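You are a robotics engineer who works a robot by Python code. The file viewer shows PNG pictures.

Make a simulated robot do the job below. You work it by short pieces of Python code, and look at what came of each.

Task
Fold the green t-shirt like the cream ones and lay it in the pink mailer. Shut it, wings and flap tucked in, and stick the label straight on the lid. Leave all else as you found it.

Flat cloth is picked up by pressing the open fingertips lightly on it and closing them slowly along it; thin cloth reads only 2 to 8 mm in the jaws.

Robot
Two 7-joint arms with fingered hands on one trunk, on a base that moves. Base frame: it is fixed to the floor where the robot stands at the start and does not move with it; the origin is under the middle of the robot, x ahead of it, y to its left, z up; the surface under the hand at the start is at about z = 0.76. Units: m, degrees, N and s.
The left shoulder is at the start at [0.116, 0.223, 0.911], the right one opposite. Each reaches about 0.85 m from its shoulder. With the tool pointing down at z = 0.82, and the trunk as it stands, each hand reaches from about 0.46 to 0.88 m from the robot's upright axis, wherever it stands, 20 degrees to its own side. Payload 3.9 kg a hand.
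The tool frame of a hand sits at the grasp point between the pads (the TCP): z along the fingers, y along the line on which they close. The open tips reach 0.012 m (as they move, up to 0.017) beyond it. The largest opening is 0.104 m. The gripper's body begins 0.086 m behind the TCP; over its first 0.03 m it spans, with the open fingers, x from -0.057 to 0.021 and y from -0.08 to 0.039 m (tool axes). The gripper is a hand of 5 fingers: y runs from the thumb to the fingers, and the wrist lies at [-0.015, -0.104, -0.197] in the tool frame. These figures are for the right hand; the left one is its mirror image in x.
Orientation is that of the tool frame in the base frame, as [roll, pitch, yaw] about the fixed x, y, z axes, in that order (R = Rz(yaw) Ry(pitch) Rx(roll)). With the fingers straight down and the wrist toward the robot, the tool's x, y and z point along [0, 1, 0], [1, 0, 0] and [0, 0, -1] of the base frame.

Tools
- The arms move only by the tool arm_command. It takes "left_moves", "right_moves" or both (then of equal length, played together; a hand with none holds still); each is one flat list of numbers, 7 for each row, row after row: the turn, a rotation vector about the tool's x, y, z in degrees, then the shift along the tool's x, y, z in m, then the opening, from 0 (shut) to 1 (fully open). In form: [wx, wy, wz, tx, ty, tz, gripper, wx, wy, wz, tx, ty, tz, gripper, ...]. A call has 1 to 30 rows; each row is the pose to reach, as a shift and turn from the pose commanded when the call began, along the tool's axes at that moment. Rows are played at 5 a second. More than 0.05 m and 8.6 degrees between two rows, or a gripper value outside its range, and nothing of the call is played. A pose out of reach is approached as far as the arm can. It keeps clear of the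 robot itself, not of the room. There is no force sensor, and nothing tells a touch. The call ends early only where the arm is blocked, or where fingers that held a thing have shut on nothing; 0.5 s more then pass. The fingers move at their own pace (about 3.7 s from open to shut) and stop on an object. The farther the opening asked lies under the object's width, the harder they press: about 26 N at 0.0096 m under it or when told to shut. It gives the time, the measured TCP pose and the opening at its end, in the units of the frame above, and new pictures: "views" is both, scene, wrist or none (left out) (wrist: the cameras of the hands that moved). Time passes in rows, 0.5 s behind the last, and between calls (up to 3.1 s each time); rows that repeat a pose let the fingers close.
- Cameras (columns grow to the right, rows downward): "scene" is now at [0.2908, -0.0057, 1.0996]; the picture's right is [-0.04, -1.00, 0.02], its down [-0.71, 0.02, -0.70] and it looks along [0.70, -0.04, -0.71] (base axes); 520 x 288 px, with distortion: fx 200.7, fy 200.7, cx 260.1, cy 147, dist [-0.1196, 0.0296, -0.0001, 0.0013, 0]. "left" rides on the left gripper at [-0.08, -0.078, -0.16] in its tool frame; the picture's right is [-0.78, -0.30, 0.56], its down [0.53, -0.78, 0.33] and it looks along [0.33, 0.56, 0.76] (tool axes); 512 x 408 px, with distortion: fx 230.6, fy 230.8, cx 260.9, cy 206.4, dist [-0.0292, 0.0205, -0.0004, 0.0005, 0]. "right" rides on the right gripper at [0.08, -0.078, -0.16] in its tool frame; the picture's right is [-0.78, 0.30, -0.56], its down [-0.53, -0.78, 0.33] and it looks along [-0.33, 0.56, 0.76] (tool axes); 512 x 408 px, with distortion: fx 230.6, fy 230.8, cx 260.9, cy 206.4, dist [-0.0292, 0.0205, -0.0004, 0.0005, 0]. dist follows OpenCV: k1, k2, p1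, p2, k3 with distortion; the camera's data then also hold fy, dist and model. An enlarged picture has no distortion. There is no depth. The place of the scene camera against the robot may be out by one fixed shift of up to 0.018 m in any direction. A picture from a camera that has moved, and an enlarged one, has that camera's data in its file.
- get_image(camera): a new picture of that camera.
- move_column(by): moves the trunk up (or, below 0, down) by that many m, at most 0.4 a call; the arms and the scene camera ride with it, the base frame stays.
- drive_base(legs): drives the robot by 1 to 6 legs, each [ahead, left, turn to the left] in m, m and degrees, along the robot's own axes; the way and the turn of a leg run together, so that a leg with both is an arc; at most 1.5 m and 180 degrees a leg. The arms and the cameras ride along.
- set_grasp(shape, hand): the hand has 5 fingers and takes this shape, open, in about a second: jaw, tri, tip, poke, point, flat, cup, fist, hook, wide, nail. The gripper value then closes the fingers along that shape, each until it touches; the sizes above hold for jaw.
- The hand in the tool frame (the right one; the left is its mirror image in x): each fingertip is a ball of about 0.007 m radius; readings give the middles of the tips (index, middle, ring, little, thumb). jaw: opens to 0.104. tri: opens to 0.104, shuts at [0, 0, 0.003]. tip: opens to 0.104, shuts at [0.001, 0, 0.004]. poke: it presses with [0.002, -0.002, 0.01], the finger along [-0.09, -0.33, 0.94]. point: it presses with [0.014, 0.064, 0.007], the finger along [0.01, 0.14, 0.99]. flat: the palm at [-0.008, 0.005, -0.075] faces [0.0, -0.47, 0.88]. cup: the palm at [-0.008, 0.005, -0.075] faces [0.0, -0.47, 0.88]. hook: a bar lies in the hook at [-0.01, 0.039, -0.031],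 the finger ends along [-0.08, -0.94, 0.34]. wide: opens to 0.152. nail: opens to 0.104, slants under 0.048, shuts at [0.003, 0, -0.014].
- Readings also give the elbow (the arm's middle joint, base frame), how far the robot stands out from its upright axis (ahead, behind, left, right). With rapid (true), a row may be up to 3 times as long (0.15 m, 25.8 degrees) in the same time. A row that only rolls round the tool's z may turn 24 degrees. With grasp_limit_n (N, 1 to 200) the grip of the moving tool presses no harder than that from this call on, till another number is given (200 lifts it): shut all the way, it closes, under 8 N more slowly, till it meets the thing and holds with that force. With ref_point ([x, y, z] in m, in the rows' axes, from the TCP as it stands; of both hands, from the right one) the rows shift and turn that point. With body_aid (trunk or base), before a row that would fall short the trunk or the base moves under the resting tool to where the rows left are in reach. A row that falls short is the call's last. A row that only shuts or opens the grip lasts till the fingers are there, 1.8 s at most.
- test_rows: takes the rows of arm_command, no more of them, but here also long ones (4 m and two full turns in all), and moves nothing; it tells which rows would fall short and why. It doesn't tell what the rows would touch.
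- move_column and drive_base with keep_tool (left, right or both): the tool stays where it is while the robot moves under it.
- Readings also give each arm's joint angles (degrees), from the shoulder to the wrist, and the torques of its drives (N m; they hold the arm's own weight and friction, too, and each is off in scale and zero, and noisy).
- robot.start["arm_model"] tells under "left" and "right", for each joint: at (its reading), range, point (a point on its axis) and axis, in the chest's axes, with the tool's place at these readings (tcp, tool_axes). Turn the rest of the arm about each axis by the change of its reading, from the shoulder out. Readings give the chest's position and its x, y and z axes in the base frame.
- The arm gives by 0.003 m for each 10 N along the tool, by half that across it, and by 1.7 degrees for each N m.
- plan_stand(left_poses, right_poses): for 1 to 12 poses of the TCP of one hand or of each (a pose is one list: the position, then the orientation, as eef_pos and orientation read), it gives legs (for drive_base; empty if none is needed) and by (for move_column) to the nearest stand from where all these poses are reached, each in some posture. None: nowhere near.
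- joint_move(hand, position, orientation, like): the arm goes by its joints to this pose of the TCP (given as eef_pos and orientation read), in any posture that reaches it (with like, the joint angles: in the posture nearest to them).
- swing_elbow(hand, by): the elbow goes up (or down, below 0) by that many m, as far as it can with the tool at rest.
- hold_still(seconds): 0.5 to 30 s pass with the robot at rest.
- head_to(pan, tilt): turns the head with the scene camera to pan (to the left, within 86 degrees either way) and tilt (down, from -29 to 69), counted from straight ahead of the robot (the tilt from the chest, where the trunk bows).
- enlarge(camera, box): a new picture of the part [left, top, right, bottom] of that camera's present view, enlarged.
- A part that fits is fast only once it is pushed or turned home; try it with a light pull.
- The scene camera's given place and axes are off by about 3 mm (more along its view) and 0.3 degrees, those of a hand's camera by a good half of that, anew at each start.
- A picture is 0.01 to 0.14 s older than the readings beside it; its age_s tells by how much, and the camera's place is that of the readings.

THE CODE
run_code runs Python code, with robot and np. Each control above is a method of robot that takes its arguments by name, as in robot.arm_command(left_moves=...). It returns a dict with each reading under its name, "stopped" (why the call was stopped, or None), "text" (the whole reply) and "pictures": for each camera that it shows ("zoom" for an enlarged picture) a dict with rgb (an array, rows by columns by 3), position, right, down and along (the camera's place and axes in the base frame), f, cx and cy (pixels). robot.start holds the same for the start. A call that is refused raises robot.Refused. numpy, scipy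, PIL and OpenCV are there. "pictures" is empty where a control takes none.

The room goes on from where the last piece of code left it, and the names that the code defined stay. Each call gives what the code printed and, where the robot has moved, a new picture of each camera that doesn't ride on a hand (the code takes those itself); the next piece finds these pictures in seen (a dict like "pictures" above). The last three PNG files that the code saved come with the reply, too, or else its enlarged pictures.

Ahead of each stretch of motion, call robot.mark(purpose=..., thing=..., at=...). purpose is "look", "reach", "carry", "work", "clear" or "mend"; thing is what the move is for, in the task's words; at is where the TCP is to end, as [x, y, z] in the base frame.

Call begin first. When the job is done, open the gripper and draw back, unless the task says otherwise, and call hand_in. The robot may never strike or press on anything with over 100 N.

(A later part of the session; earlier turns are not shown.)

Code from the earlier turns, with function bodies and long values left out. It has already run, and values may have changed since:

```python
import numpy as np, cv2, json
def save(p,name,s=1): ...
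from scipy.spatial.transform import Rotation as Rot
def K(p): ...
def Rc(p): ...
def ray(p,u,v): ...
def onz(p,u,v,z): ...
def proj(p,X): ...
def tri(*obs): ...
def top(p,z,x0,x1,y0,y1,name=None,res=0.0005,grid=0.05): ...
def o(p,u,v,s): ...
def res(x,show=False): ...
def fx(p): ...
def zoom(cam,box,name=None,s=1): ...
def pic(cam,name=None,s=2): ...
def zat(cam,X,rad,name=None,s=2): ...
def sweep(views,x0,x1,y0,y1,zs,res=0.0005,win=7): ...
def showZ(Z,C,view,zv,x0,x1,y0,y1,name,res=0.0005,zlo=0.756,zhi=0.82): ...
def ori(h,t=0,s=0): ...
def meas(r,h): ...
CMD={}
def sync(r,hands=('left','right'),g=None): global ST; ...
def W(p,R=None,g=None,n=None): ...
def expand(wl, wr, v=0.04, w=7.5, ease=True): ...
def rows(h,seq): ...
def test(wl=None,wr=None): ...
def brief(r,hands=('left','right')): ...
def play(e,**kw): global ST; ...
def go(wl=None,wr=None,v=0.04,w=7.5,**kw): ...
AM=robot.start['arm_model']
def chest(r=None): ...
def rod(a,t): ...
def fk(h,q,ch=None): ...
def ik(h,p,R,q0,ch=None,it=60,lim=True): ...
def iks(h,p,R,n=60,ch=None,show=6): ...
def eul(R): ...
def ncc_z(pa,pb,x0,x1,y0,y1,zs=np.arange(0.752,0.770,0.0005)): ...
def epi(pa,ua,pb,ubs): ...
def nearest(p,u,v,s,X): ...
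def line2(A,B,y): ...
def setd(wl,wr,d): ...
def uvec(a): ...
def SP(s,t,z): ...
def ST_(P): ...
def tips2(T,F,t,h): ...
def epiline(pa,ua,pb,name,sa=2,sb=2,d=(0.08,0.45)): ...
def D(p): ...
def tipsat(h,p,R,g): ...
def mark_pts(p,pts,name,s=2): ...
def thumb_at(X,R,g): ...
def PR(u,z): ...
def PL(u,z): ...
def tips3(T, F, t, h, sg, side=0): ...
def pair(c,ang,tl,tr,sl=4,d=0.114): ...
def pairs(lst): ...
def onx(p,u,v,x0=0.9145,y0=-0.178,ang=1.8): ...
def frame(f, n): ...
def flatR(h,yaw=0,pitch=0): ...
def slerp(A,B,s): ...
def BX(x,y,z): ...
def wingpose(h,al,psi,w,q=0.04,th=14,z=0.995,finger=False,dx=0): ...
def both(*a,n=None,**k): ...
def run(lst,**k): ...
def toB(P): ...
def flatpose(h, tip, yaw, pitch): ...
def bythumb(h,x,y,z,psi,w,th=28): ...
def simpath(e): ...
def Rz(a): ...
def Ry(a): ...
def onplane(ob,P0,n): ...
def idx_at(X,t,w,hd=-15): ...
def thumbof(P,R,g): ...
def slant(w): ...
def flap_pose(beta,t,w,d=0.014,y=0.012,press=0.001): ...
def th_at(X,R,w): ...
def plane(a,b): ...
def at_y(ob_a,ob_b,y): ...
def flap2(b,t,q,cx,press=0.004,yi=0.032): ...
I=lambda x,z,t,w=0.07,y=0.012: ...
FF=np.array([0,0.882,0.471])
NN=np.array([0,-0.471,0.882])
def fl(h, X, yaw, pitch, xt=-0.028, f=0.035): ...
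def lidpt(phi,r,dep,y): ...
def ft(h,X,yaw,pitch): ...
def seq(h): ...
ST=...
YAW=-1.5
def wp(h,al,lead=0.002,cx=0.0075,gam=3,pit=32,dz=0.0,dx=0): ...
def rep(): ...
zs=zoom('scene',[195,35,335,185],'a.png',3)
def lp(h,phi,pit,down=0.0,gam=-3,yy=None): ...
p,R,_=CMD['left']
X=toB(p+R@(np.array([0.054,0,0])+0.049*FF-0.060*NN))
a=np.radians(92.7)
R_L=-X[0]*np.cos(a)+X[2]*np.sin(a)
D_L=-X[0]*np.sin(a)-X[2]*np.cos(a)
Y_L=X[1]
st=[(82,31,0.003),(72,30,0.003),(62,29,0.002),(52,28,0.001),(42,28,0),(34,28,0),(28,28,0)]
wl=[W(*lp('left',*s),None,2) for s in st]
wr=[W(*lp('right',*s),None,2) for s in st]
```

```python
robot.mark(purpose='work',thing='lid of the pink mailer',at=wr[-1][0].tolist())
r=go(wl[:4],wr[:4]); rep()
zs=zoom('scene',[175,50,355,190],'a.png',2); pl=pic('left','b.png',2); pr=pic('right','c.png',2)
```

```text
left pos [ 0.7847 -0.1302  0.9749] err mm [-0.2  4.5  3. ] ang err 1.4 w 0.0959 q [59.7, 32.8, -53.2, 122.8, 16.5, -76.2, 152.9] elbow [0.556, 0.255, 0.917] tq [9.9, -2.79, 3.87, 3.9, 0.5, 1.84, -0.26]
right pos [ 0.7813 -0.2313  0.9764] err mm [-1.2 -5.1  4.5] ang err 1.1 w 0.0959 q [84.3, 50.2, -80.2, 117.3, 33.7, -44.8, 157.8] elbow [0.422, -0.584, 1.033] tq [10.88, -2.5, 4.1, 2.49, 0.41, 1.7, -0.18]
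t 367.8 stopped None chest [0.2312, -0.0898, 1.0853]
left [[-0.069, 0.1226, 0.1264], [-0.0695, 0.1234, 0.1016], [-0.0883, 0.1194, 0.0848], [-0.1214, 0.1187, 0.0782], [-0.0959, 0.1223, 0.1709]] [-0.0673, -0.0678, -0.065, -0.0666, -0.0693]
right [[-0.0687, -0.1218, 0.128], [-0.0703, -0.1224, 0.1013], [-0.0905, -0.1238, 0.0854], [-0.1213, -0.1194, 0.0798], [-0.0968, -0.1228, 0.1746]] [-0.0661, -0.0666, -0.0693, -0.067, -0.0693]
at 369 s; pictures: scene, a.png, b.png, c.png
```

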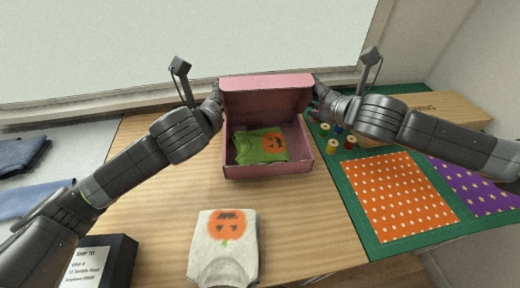

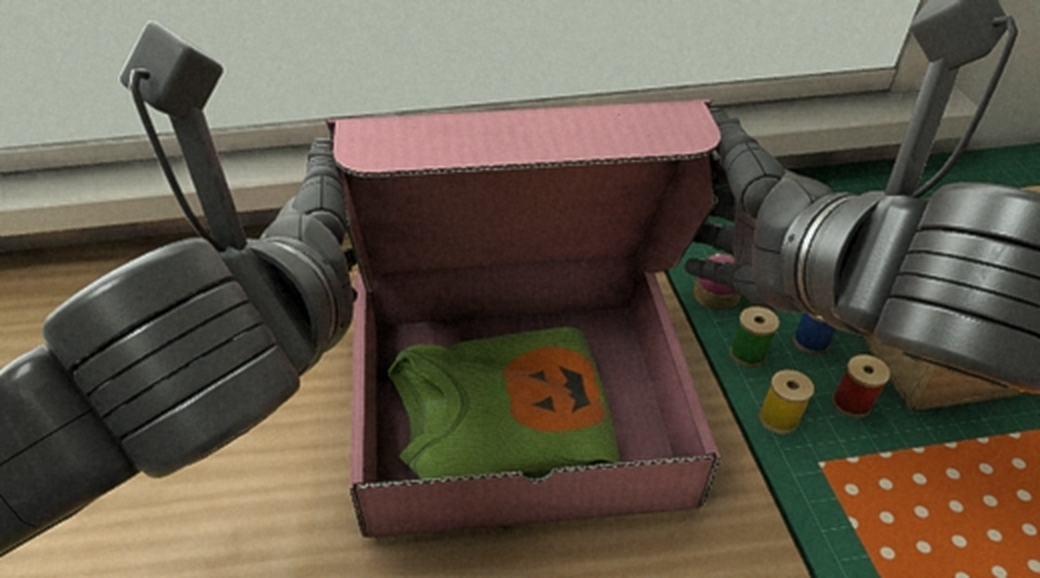

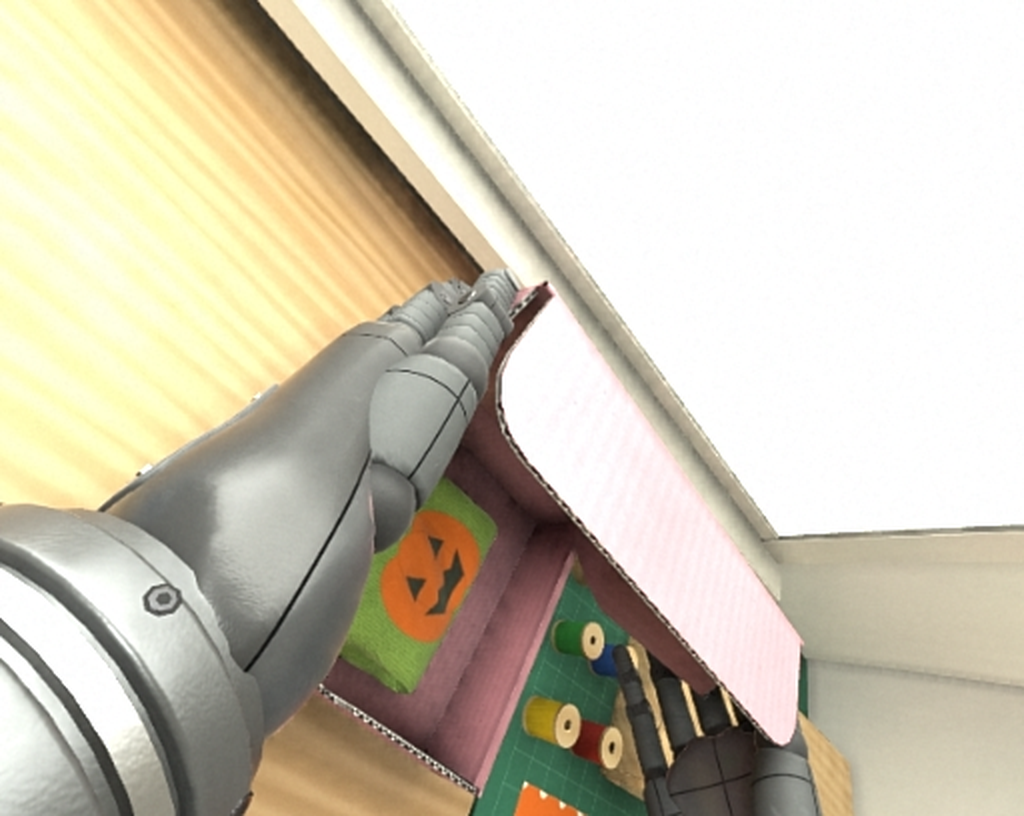

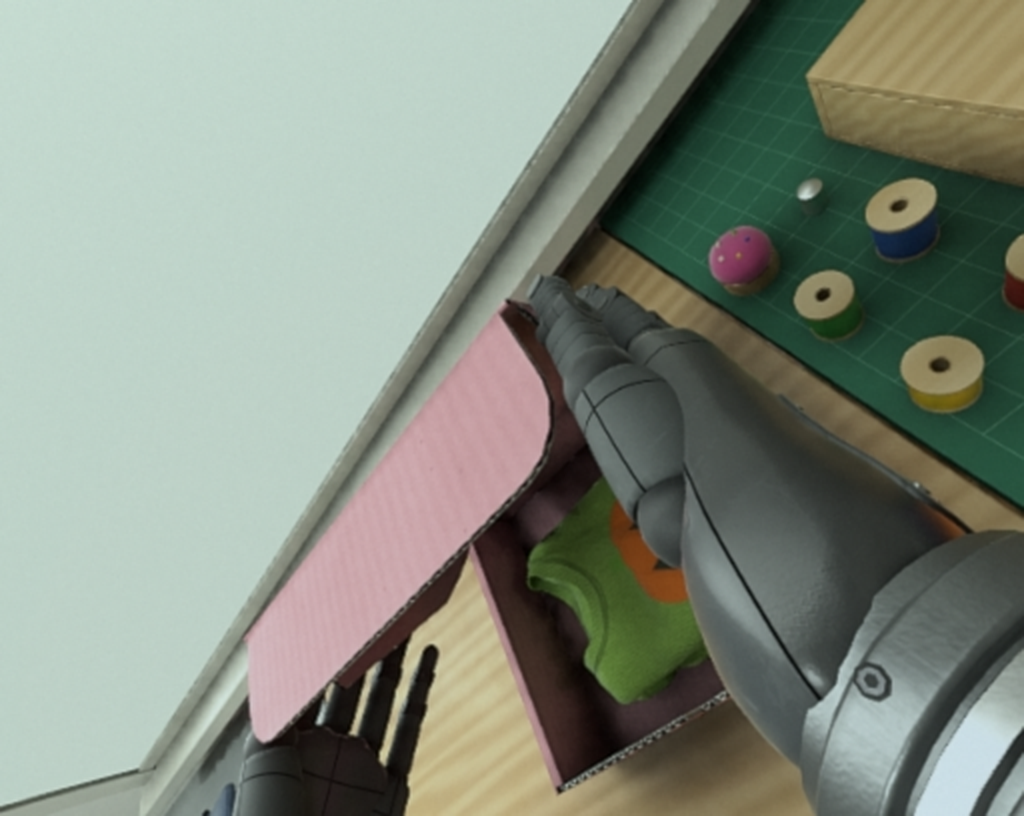

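```python
za=zoom('scene',[205,90,265,135],'a.png',2); zb=zoom('scene',[275,80,335,130],'b.png',2); zl=zoom('left',[250,250,410,378],'c.png',2)
```

```text
at 369 s; pictures: a.png, b.png, c.png
```

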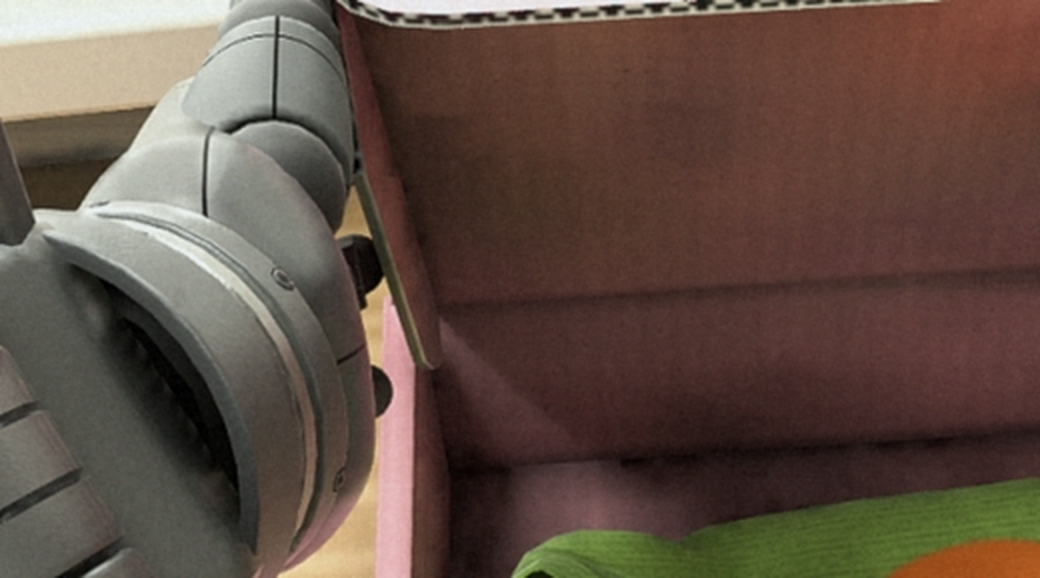

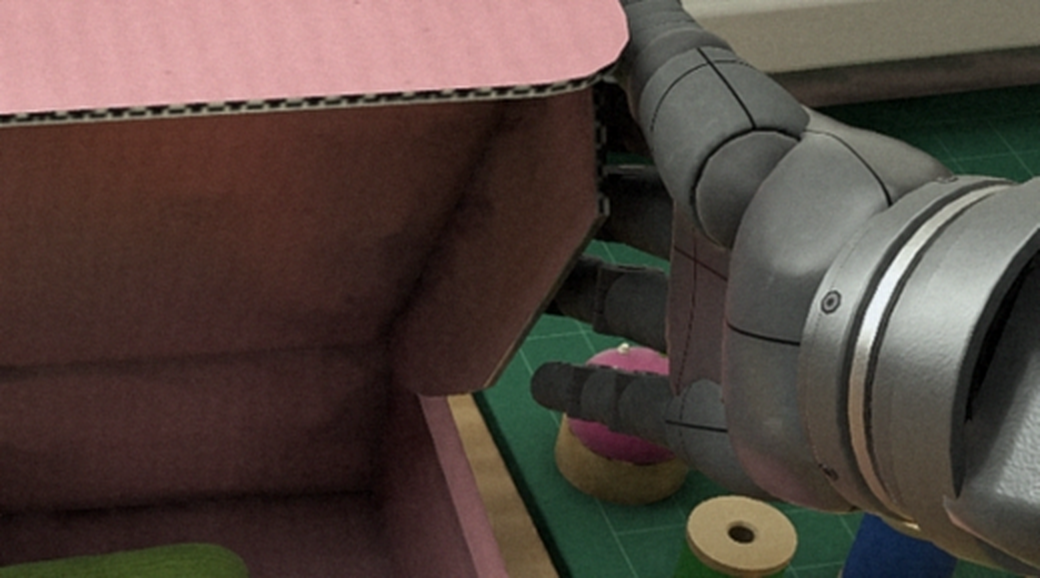

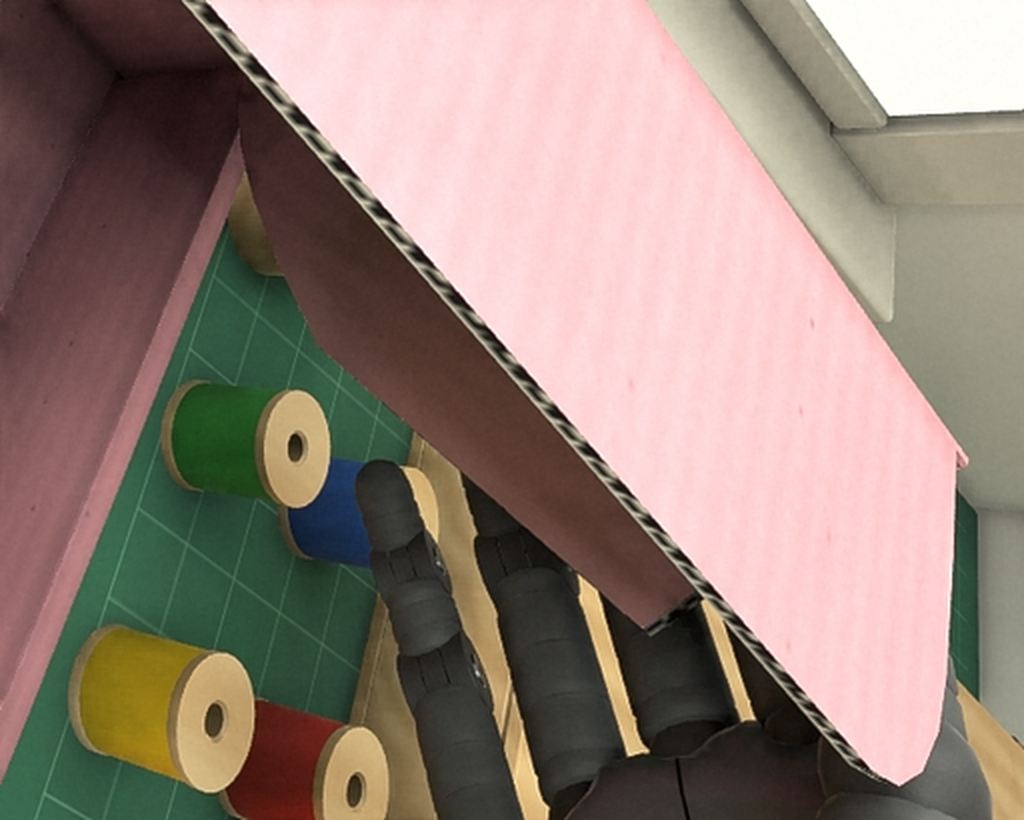

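```python
zr=zoom('right',[115,245,275,373],'a.png',2)
for k,v in {'TL':(o(zs,327,122,2),o(pl,548,283,2),o(pr,246,638,2)),'TR':(o(zs,712,100,2),o(pl,803,643,2),o(pr,506,300,2)),'FL':(o(zs,351,486,2),o(pr,557,793,2)),'FR':(o(zs,719,455,2),o(pl,480,793,2))}.items():
    X,e_=tri(*v); b=toB(X); print(k,X.round(4),b,e_,np.degrees(np.arctan2(b[2],-b[0])).round(1))
print(ST['text'])
```

```text
TL [ 0.8211 -0.0663  1.0189] [-0.0999  0.1151  0.1929] [0.0032, 0.0021, 0.0022] 62.6
TR [ 0.8114 -0.2973  1.0186] [-0.1036 -0.116   0.1926] [0.004, 0.0017, 0.0035] 61.7
FL [ 0.6987 -0.0522  0.8285] [-0.2227  0.126   0.0025] [0.0005, 0.0005] 0.6
FR [ 0.6934 -0.3073  0.8186] [-0.2213 -0.1292 -0.0074] [0.0013, 0.0013] -1.9
time_s: 367.8
left_eef_pos: [0.7847, -0.1302, 0.9749]
left_orientation: [-119.3, 62.8, -178.5]
left_grip_width: 0.0959
left_shape: flat
left_fingertips: [[-0.0117, 0.0964, -0.0248], [0.0106, 0.1063, -0.0201], [0.0342, 0.0968, -0.022], [0.0552, 0.0743, -0.0358], [-0.039, 0.0584, -0.0474]]
left_joint angles: [59.7, 32.8, -53.2, 122.8, 16.5, -76.2, 152.9]
left_joint torques: [9.9, -2.79, 3.87, 3.9, 0.5, 1.84, -0.26]
left_elbow: [0.556, 0.255, 0.917]
right_eef_pos: [0.7813, -0.2313, 0.9764]
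right_orientation: [-118.8, -62.6, -4.8]
right_grip_width: 0.0959
right_shape: flat
right_fingertips: [[0.0126, 0.0963, -0.0235], [-0.0118, 0.1062, -0.0188], [-0.0351, 0.0982, -0.0261], [-0.0544, 0.0751, -0.0359], [0.0411, 0.057, -0.0481]]
right_joint angles: [84.3, 50.2, -80.2, 117.3, 33.7, -44.8, 157.8]
right_joint torques: [10.88, -2.5, 4.1, 2.49, 0.41, 1.7, -0.18]
right_elbow: [0.422, -0.584, 1.033]
left joints allow a turn about the tool's z of: [100.0, -70.0]
right joints allow a turn about the tool's z of: [130.0, -360.0]
trunk travel left (down, up): [-0.202, 0.19]
robot x, y, heading: [0.2258, -0.0851, -8.1]
stands out: [0.66, 0.42, 0.46, 0.53]
chest position: [0.2312, -0.0898, 1.0853]
chest axes: [[0.9815, -0.142, -0.1284], [0.1432, 0.9897, 0.0003], [0.127, -0.0187, 0.9917]]
head pan, tilt: [0.0, 42.0]
at 369 s; pictures: a.png
```

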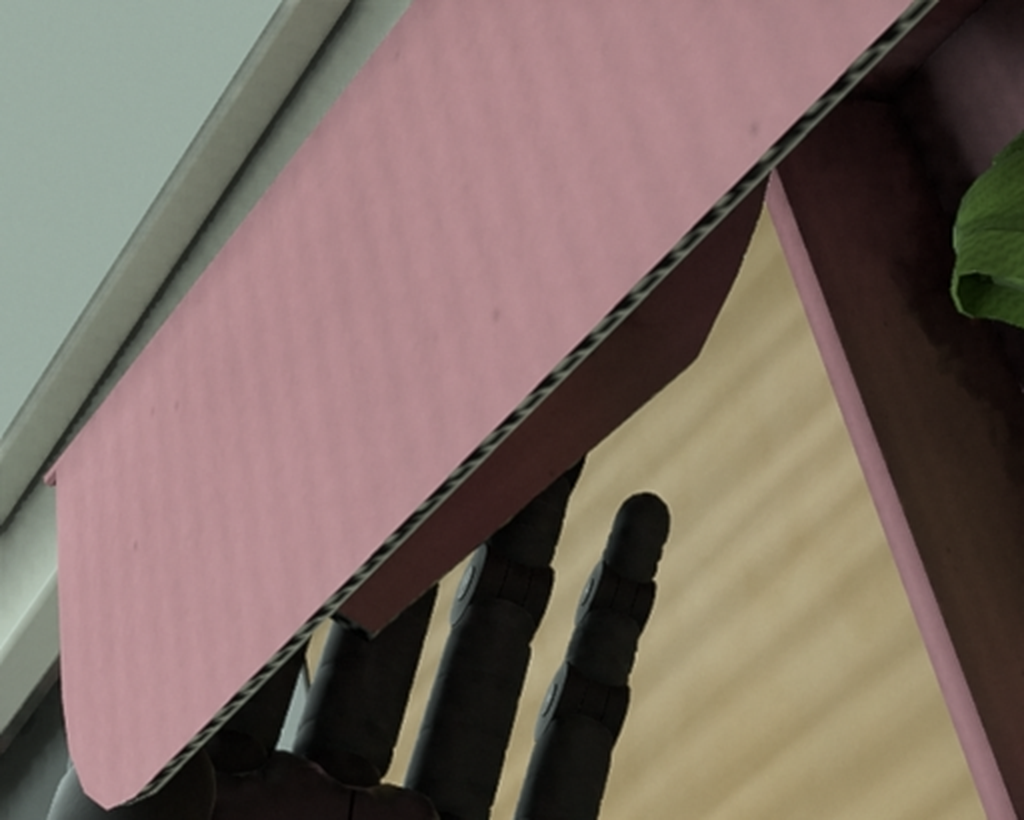

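```python
def lp2(h,phi,pit,r=0.155,dep=0.0,gam=-3,yy=0.1087,down=0):
    sg=1 if h=='left' else -1
    return fl(h,lidpt(phi,r,dep,sg*yy)-[0,0,down],gam,pit,xt=0.0175,f=0.064)
p,R,_=CMD['left']; print(toB(p+R@(np.array([-0.0175,0,0])+0.064*FF-0.060*NN)))
def elb(h,P,R,up,j7):
    q=np.array(ST[h+'_joint angles'],float); rg=np.array(AM[h]['range']); old=AM[h]['range']
    rr=rg.copy(); rr[6]=[j7-1.01,j7+1.01]; AM[h]['range']=rr.tolist()
    try:
        p0,R0=meas(ST,h)
        for s in np.linspace(0.2,1,5): q,err=ik(h,p0+(P-[0,0,up]-p0)*s,slerp(R0,R,s),q,it=150)
    finally: AM[h]['range']=old
    return q.round(0),(fk(h,q)[2][3]+[0,0,up]).round(3),round(err,4)
for pit in (28,42):
  for up in (0,0.08):
    for h in ('left','right'):
        P,R=lp2(h,25,pit); print(pit,up,h,*elb(h,P,R,up,155))
  print('little z',(P+R@np.array([-0.0546,0.075,-0.036]))[2].round(4),'ring',(P+R@np.array([-0.033,0.098,-0.024]))[2].round(4))
```

```text
[-0.0729  0.109   0.1313]
28 0 left [ 44.  33. -55. 131.   2. -76. 155.] [0.501 0.262 0.86 ] 0.0002
28 0 right [ 57.  53. -65. 127.  20. -48. 155.] [ 0.368 -0.586  0.949] 0.0002
28 0.08 left [ 32.  32. -55. 124.  -9. -63. 155.] [0.45  0.265 0.904] 0.0002
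28 0.08 right [ 44.  49. -63. 120.   8. -40. 155.] [ 0.343 -0.57   0.983] 0.0002
little z 0.8348 ring 0.8417
42 0 left [ 52.  31. -50. 129.  24. -86. 155.] [0.532 0.248 0.883] 0.0002
42 0 right [ 78.  53. -77. 124.  45. -52. 155.] [ 0.4   -0.592  1.015] 0.0002
42 0.08 left [ 42.  32. -53. 124.  14. -74. 155.] [0.492 0.262 0.932] 0.0001
42 0.08 right [ 64.  51. -76. 120.  33. -46. 155.] [ 0.386 -0.583  1.045] 0.0002
little z 0.8478 ring 0.8465
at 369 s; pictures: none, as the robot has not moved
```

```python
robot.mark(purpose='work',thing='lid of the pink mailer',at=ST['right_eef_pos'])
before=dict(ST)
r=robot.move_column(by=0.12,keep_tool='both'); ST=r
print(r['stopped'],r['chest position'])
for h in ('left','right'): print(h,before[h+'_eef_pos'],r[h+'_eef_pos'],CMD[h][0].round(4),r[h+'_orientation'],before[h+'_joint torques'],r[h+'_joint torques'],r[h+'_joint angles'],r[h+'_elbow'])
rep()
zs=zoom('scene',[175,80,355,210],'a.png',2); pl=pic('left','b.png',2); pr=pic('right','c.png',2)
```

```text
None [0.2014, -0.0854, 1.2052]
left [0.7847, -0.1302, 0.9749] [0.7867, -0.1297, 0.9717] [ 0.7849 -0.1347  0.9719] [-118.1, 62.0, -177.5] [9.9, -2.79, 3.87, 3.9, 0.5, 1.84, -0.26] [11.66, -2.79, 4.03, 7.21, -0.06, 2.02, -0.58] [43.0, 32.7, -59.5, 108.8, 3.3, -56.5, 157.9] [0.491, 0.262, 0.999]
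right [0.7813, -0.2313, 0.9764] [0.7828, -0.2316, 0.973] [ 0.7825 -0.2262  0.9719] [-117.8, -61.9, -5.6] [10.88, -2.5, 4.1, 2.49, 0.41, 1.7, -0.18] [13.86, -2.79, 6.36, 5.5, -0.57, 2.07, -0.35] [63.3, 44.7, -82.0, 103.0, 16.0, -32.0, 162.9] [0.394, -0.557, 1.092]
left [[-0.0673, 0.1229, 0.1216], [-0.0681, 0.1233, 0.0968], [-0.0864, 0.1198, 0.0818], [-0.1203, 0.1184, 0.0741], [-0.0939, 0.1217, 0.1696]] [-0.0673, -0.0678, -0.0655, -0.0666, -0.068]
right [[-0.0693, -0.1228, 0.1229], [-0.0694, -0.1229, 0.098], [-0.088, -0.1213, 0.0827], [-0.1221, -0.1204, 0.0747], [-0.0943, -0.1224, 0.1691]] [-0.0672, -0.0674, -0.0671, -0.0685, -0.0684]
at 371 s; pictures: scene, a.png, b.png, c.png
```

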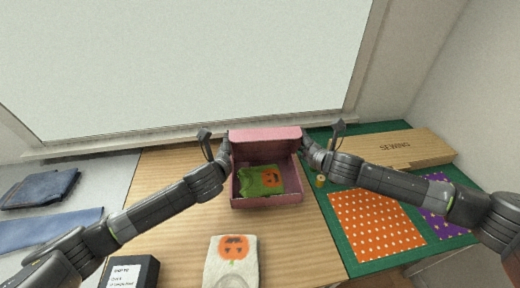

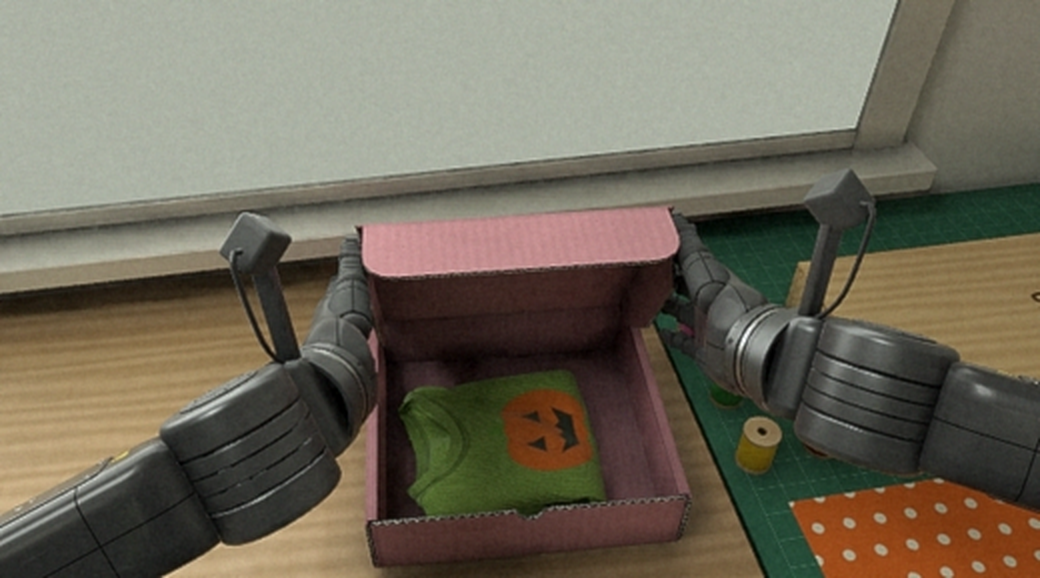

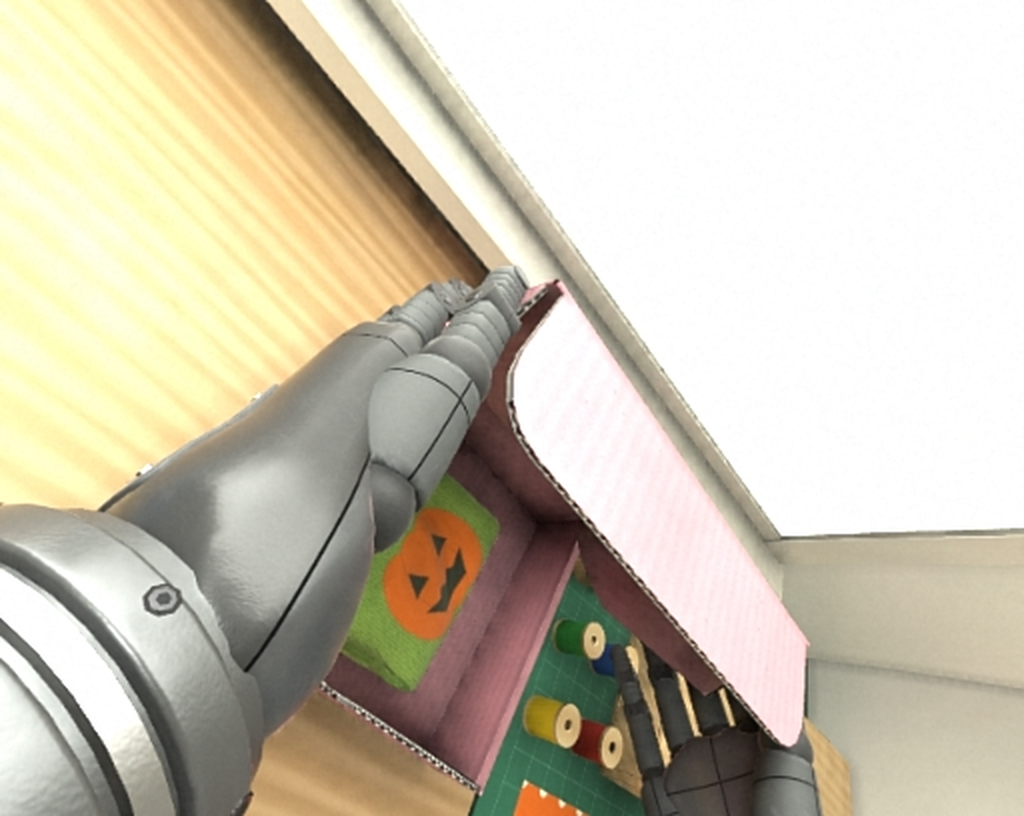

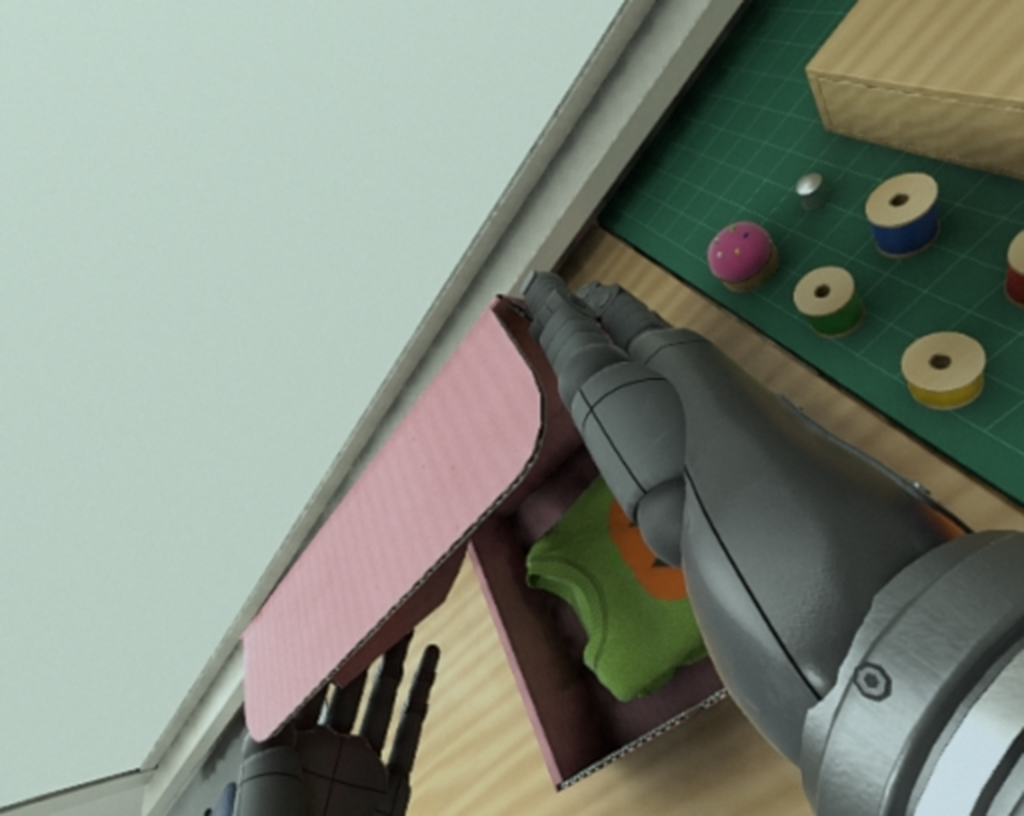

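```python
pm,Rm=meas(ST,'left'); X=toB(pm+Rm@(np.array([-0.0175,0,0])+0.064*FF-0.060*NN)); print(X,np.hypot(X[0],X[2]),np.degrees(np.arctan2(X[2],-X[0])))
rr_=0.147
st=[(53,29),(45,30),(38,31)]
wl=[W(*lp2('left',a,p_,r=rr_),None,2) for a,p_ in st]; wr=[W(*lp2('right',a,p_,r=rr_),None,2) for a,p_ in st]
robot.mark(purpose='work',thing='lid of the pink mailer',at=wr[-1][0].tolist())
r=go(wl,wr); rep()
zs=zoom('scene',[200,110,335,210],'a.png',2); pl=pic('left','b.png',2); pr=pic('right','c.png',2)
```

```text
[-0.0723  0.1152  0.1311] 0.14971472873435 61.12381737016061
left pos [ 0.7437 -0.1281  0.9352] err mm [0.9 5.8 0.7] ang err 0.9 w 0.0959 q [28.4, 29.1, -50.5, 113.0, -1.2, -57.3, 150.7] elbow [0.437, 0.254, 0.952] tq [9.24, -2.66, 2.69, 7.51, 0.17, 2.1, -0.56]
right pos [ 0.74   -0.2306  0.9368] err mm [-0.4 -5.8  2.3] ang err 0.9 w 0.0959 q [48.5, 46.2, -71.0, 108.2, 14.5, -34.8, 156.0] elbow [0.355, -0.559, 1.049] tq [11.79, -1.52, 4.56, 6.4, -0.12, 2.21, -0.4]
t 373.0 stopped None chest [0.2002, -0.0853, 1.207]
left [[-0.1114, 0.123, 0.0815], [-0.1134, 0.1233, 0.0567], [-0.1324, 0.1197, 0.0427], [-0.1666, 0.1185, 0.0367], [-0.135, 0.1216, 0.1309]] [-0.0673, -0.0678, -0.0655, -0.0666, -0.0673]
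right [[-0.1131, -0.1227, 0.0836], [-0.1143, -0.1229, 0.0576], [-0.1335, -0.1211, 0.0443], [-0.168, -0.1202, 0.0378], [-0.1372, -0.1218, 0.1319]] [-0.0672, -0.0676, -0.0671, -0.0685, -0.0677]
at 373 s; pictures: scene, a.png, b.png, c.png
```

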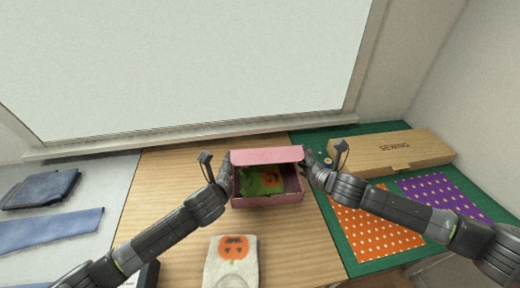

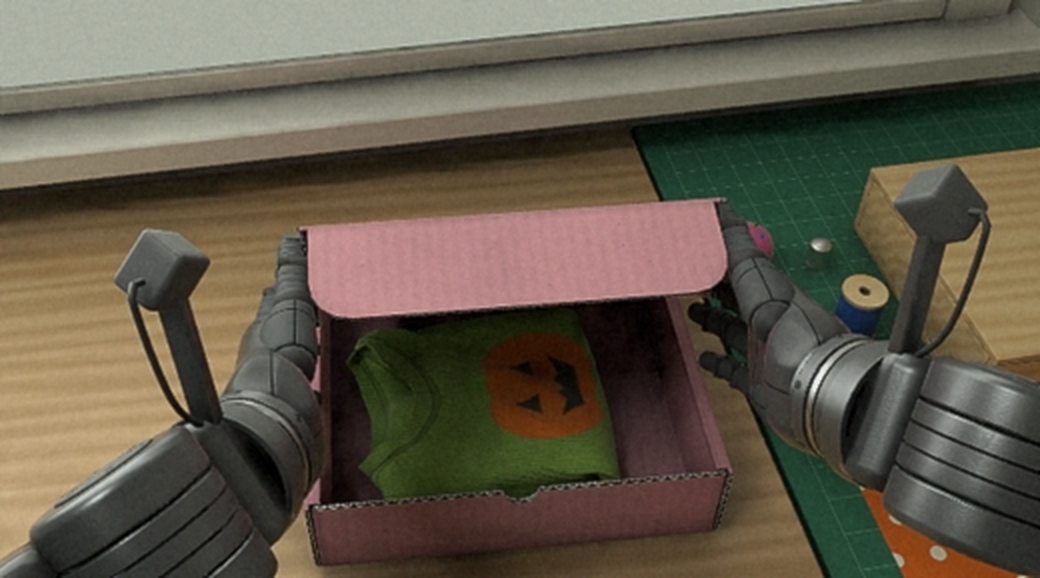

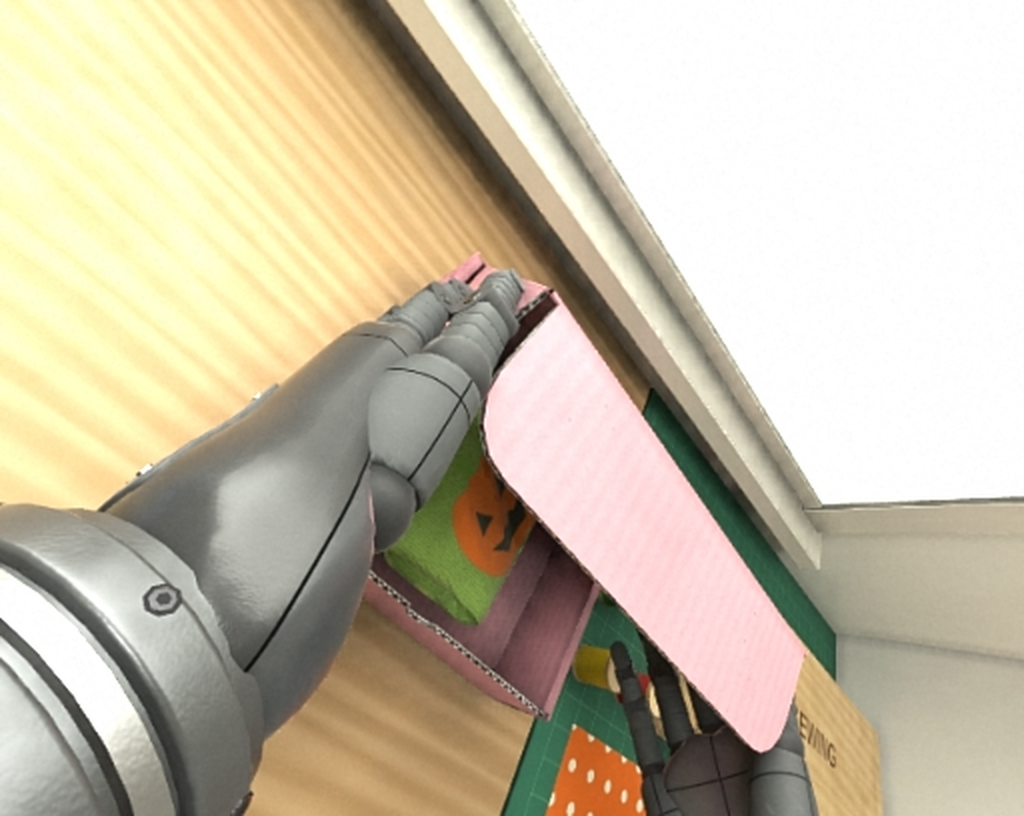

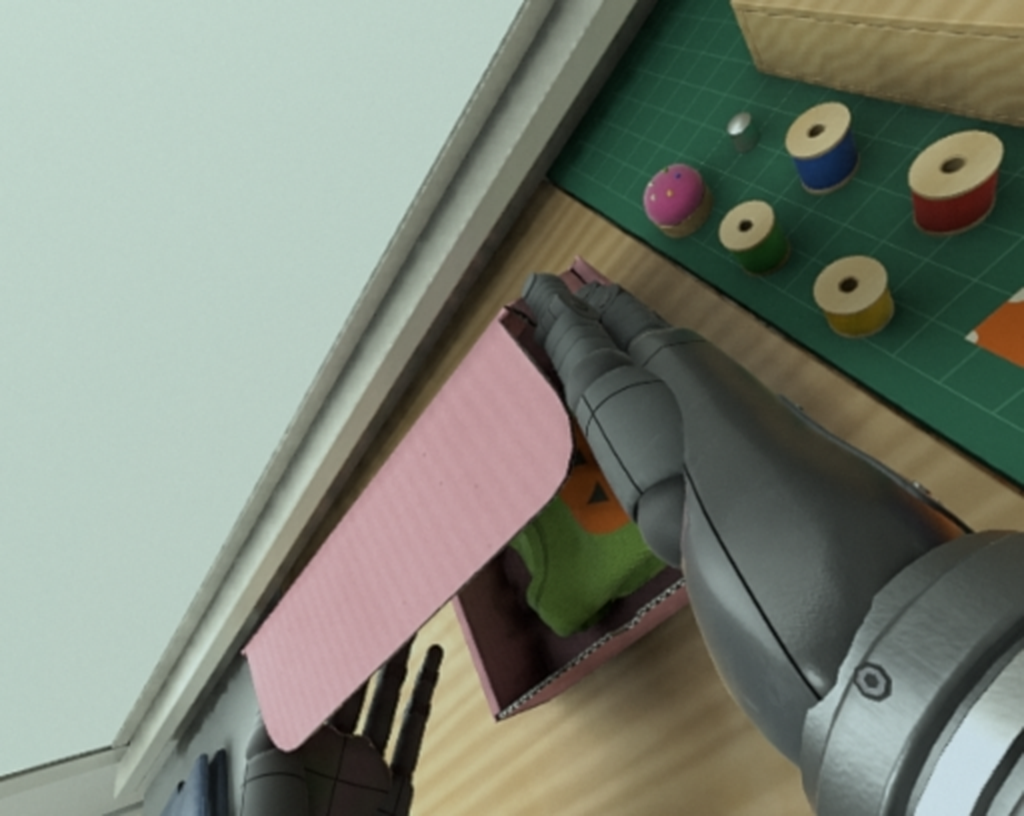

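```python
for k,v in {'TL':(o(zs,299,229,2),o(pl,552,289,2),o(pr,243,651,2)),'TR':(o(zs,724,198,2),o(pl,807,653,2),o(pr,504,307,2)),'FL':(o(zs,306,507,2),o(pr,497,721,2)),'FR':(o(zs,733,468,2),o(pl,550,718,2)),'BL':(o(pl,478,252,2),),'BR':(o(pr,578,257,2),)}.items():
    if len(v)>1: X,e_=tri(*v)
    else: X,e_=onz(*v[0],0.828),0
    b=toB(X); print(k,X.round(4),b,e_,np.degrees(np.arctan2(b[2],-b[0])).round(1))
for pit in (34,42):
    for h in ('left','right'):
        P,R=lp2(h,23,pit,r=rr_); print(pit,h,*elb(h,P,R,0,150))
    print('little z',(P+R@np.array([-0.0546,0.075,-0.036]))[2].round(4),'ring',(P+R@np.array([-0.033,0.098,-0.024]))[2].round(4))
```

```text
TL [ 0.7752 -0.0656  0.9827] [-0.1459  0.1146  0.1567] [0.004, 0.0025, 0.0027] 47.0
TR [ 0.7669 -0.2972  0.9814] [-0.148  -0.1171  0.1554] [0.0045, 0.0015, 0.0041] 46.4
FL [ 0.7029 -0.0552  0.8304] [-0.2184  0.1231  0.0044] [0.003, 0.003] 1.2
FR [ 0.6998 -0.3089  0.8217] [-0.2149 -0.1306 -0.0043] [0.0021, 0.0021] -1.1
BL [ 0.926  -0.0572  0.828 ] [0.0047 0.1269 0.002 ] 0 156.9
BR [ 0.9081 -0.314   0.828 ] [-0.0065 -0.1302  0.002 ] 0 17.1
34 left [ 25.  28. -51. 112.  -1. -56. 150.] [0.42  0.251 0.94 ] 0.0001
34 right [ 42.  45. -67. 107.  17. -35. 150.] [ 0.339 -0.55   1.026] 0.0002
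little z 0.8319 ring 0.8353
42 left [ 31.  29. -51. 112.  11. -63. 150.] [0.446 0.252 0.958] 0.0001
42 right [ 53.  46. -75. 107.  31. -39. 150.] [ 0.365 -0.559  1.063] 0.0001
little z 0.8398 ring 0.8385
at 373 s; pictures: none, as the robot has not moved
```

```python
def Rx(a): return Rot.from_euler('x',a,degrees=True).as_matrix()
def tp(h,phi,pit,roll,r=0.189,dep=0.010,yy=0.1087,gam=-3,dz=0):
    sg=1 if h=='left' else -1; X=lidpt(phi,r,dep,sg*yy)+[0,0,dz]
    P,R=fl(h,X,gam,pit,xt=0.040,f=0.028); Q=Rz(YAW)@Rx(sg*roll)@Rz(-YAW)
    return X+Q@(P-X),Q@R
print(tp('left',47,31,0)[0],CMD['left'][0])
st=[(41,36,1),(36,38,7),(31,38,13),(26,37,15),(21,36,16)]
wl=[W(*tp('left',*s,dz=-0.002),None,2) for s in st]; wr=[W(*tp('right',*s,dz=-0.002),None,2) for s in st]
for w_ in wl: print([toB(w_[0]+w_[1]@np.array(t))[1:].round(3).tolist() for t in ST['left_fingertips']])
print(elb('left',wl[-1][0],wl[-1][1],0,145))
robot.mark(purpose='work',thing='lid of the pink mailer',at=wr[-1][0].tolist())
r=go(wl[:3],wr[:3]); rep()
zs=zoom('scene',[200,110,335,210],'a.png',2); pl=pic('left','b.png',2); pr=pic('right','c.png',2)
```

```text
[ 0.7417 -0.1329  0.9375] [ 0.7428 -0.1339  0.9345]
[[0.118, 0.065], [0.119, 0.041], [0.116, 0.028], [0.115, 0.025], [0.116, 0.116]]
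[[0.123, 0.052], [0.126, 0.028], [0.124, 0.016], [0.124, 0.014], [0.116, 0.104]]
[[0.128, 0.04], [0.134, 0.016], [0.133, 0.004], [0.133, 0.002], [0.116, 0.09]]
[[0.13, 0.026], [0.136, 0.002], [0.136, -0.01], [0.136, -0.012], [0.115, 0.075]]
[[0.13, 0.011], [0.137, -0.012], [0.138, -0.025], [0.138, -0.028], [0.115, 0.06]]
(array([ 25.,  27., -57., 111.,  -7., -69., 145.]), array([0.419, 0.242, 0.936]), np.float64(0.0002))
left pos [ 0.7098 -0.1214  0.887 ] err mm [1.  5.9 2.2] ang err 1.0 w 0.0959 q [28.5, 28.3, -55.1, 114.8, 0.0, -71.0, 146.2] elbow [0.4369, 0.248, 0.949] tq [9.21, -4.08, 2.13, 7.24, 0.41, 2.13, -0.62]
right pos [ 0.7057 -0.2365  0.8868] err mm [-0.4 -6.9  2. ] ang err 1.2 w 0.0959 q [47.6, 46.0, -73.7, 112.0, 17.4, -48.7, 148.7] elbow [0.353, -0.557, 1.045] tq [11.94, -2.75, 5.04, 7.73, -0.4, 2.8, -0.5]
t 375.1 stopped None chest [0.2003, -0.0856, 1.2074]
left [[-0.149, 0.1343, 0.0411], [-0.1541, 0.1397, 0.0174], [-0.1747, 0.1386, 0.0053], [-0.2088, 0.1397, 0.0038], [-0.1702, 0.1238, 0.0855]] [-0.0673, -0.0678, -0.0655, -0.0684, -0.0677]
right [[-0.1514, -0.1353, 0.0409], [-0.156, -0.1408, 0.0159], [-0.1769, -0.1412, 0.005], [-0.2119, -0.1406, 0.003], [-0.1688, -0.1242, 0.0885]] [-0.0672, -0.0676, -0.0671, -0.0685, -0.0676]
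at 375 s; pictures: scene, a.png, b.png, c.png
```

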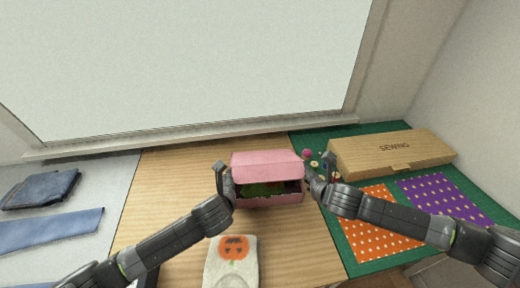

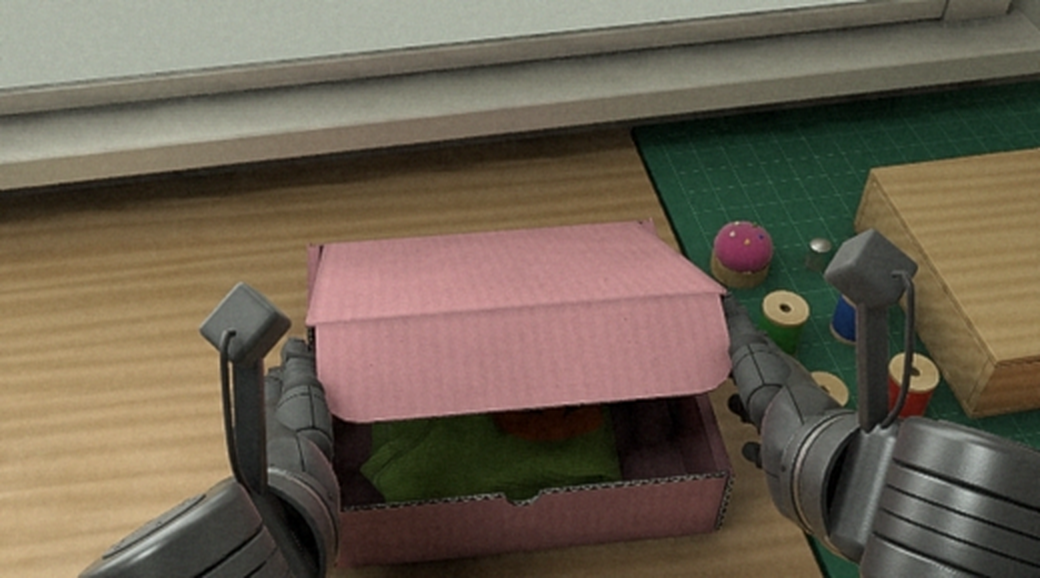

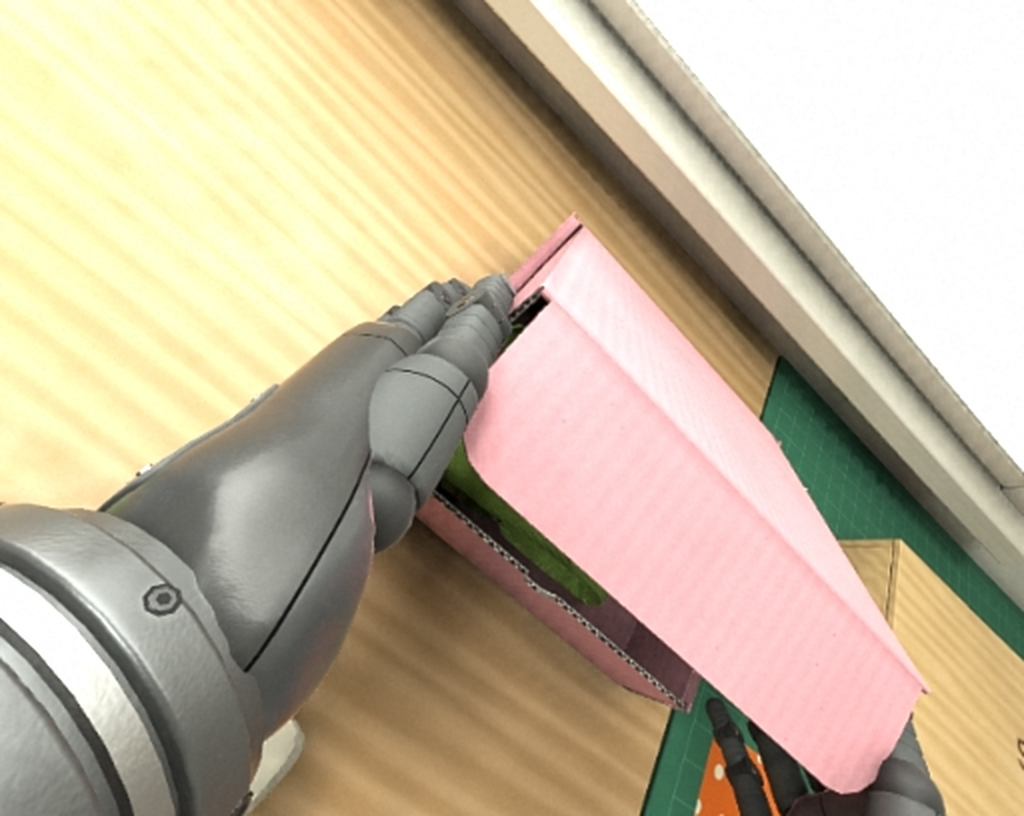

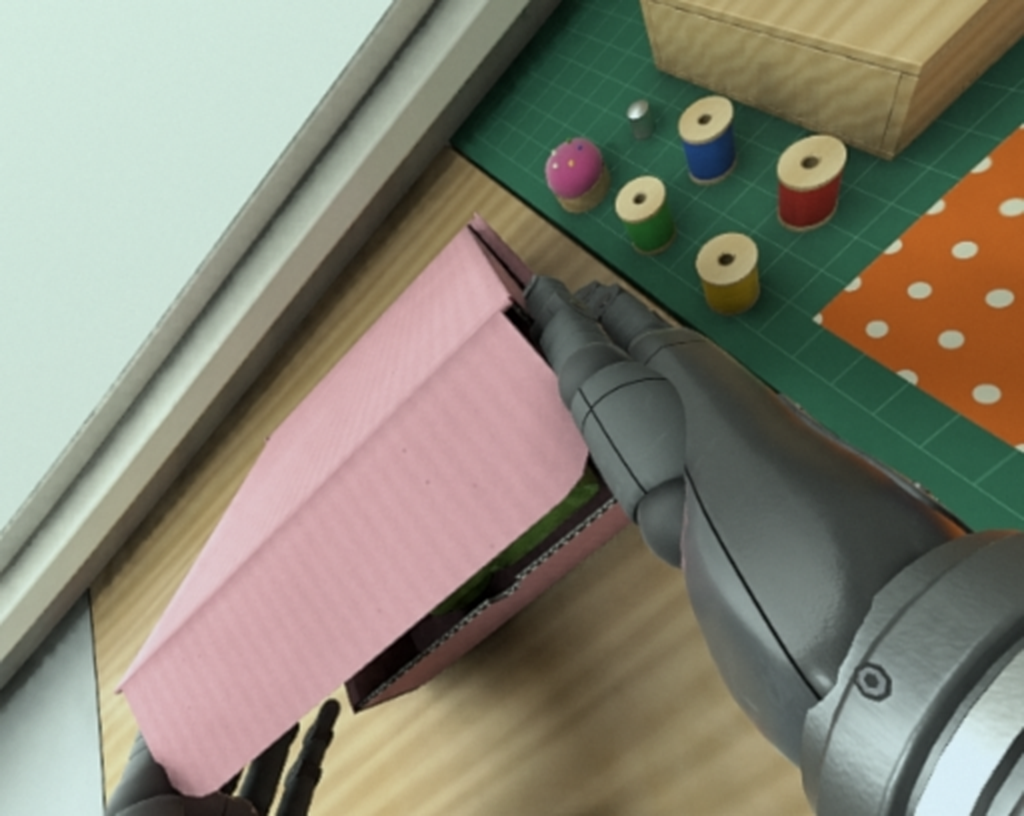

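```python
wl2=wl[3:]+[W(*tp('left',21,36,16,yy=0.120,dz=-0.001),None,2),W(*tp('left',21,36,14,yy=0.140,dz=0.015),None,2)]
wr2=wr[3:]+[W(*tp('right',21,36,16,yy=0.120,dz=-0.001),None,2),W(*tp('right',21,36,14,yy=0.140,dz=0.015),None,2)]
r=go(wl2,wr2); rep()
zs=zoom('scene',[200,125,335,215],'a.png',2); pl=pic('left','b.png',2); pr=pic('right','c.png',2)
```

```text
left pos [ 0.6968 -0.0948  0.8687] err mm [-0.5  0.  -0.2] ang err 0.4 w 0.0959 q [25.8, 33.6, -56.8, 117.0, -2.7, -67.8, 147.4] elbow [0.422, 0.278, 0.956] tq [8.83, 2.75, 5.59, 5.67, -0.76, 0.56, -0.11]
right pos [ 0.6917 -0.2615  0.8694] err mm [-1.2  0.   0.5] ang err 0.2 w 0.0959 q [44.6, 50.4, -74.5, 112.3, 12.7, -43.3, 149.0] elbow [0.33, -0.572, 1.049] tq [11.97, 4.69, 6.19, 3.28, -0.76, 0.52, 0.0]
t 378.1 stopped None chest [0.2006, -0.0855, 1.2075]
left [[-0.1611, 0.1603, 0.0274], [-0.1654, 0.1667, 0.0038], [-0.1857, 0.1664, -0.0088], [-0.2197, 0.1668, -0.0117], [-0.181, 0.148, 0.0755]] [-0.0673, -0.0678, -0.0655, -0.067, -0.0683]
right [[-0.1623, -0.1597, 0.0281], [-0.1659, -0.1661, 0.003], [-0.1863, -0.1674, -0.0085], [-0.2212, -0.1678, -0.0117], [-0.1812, -0.147, 0.0763]] [-0.0672, -0.0676, -0.0671, -0.0685, -0.0673]
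at 378 s; pictures: scene, a.png, b.png, c.png
```

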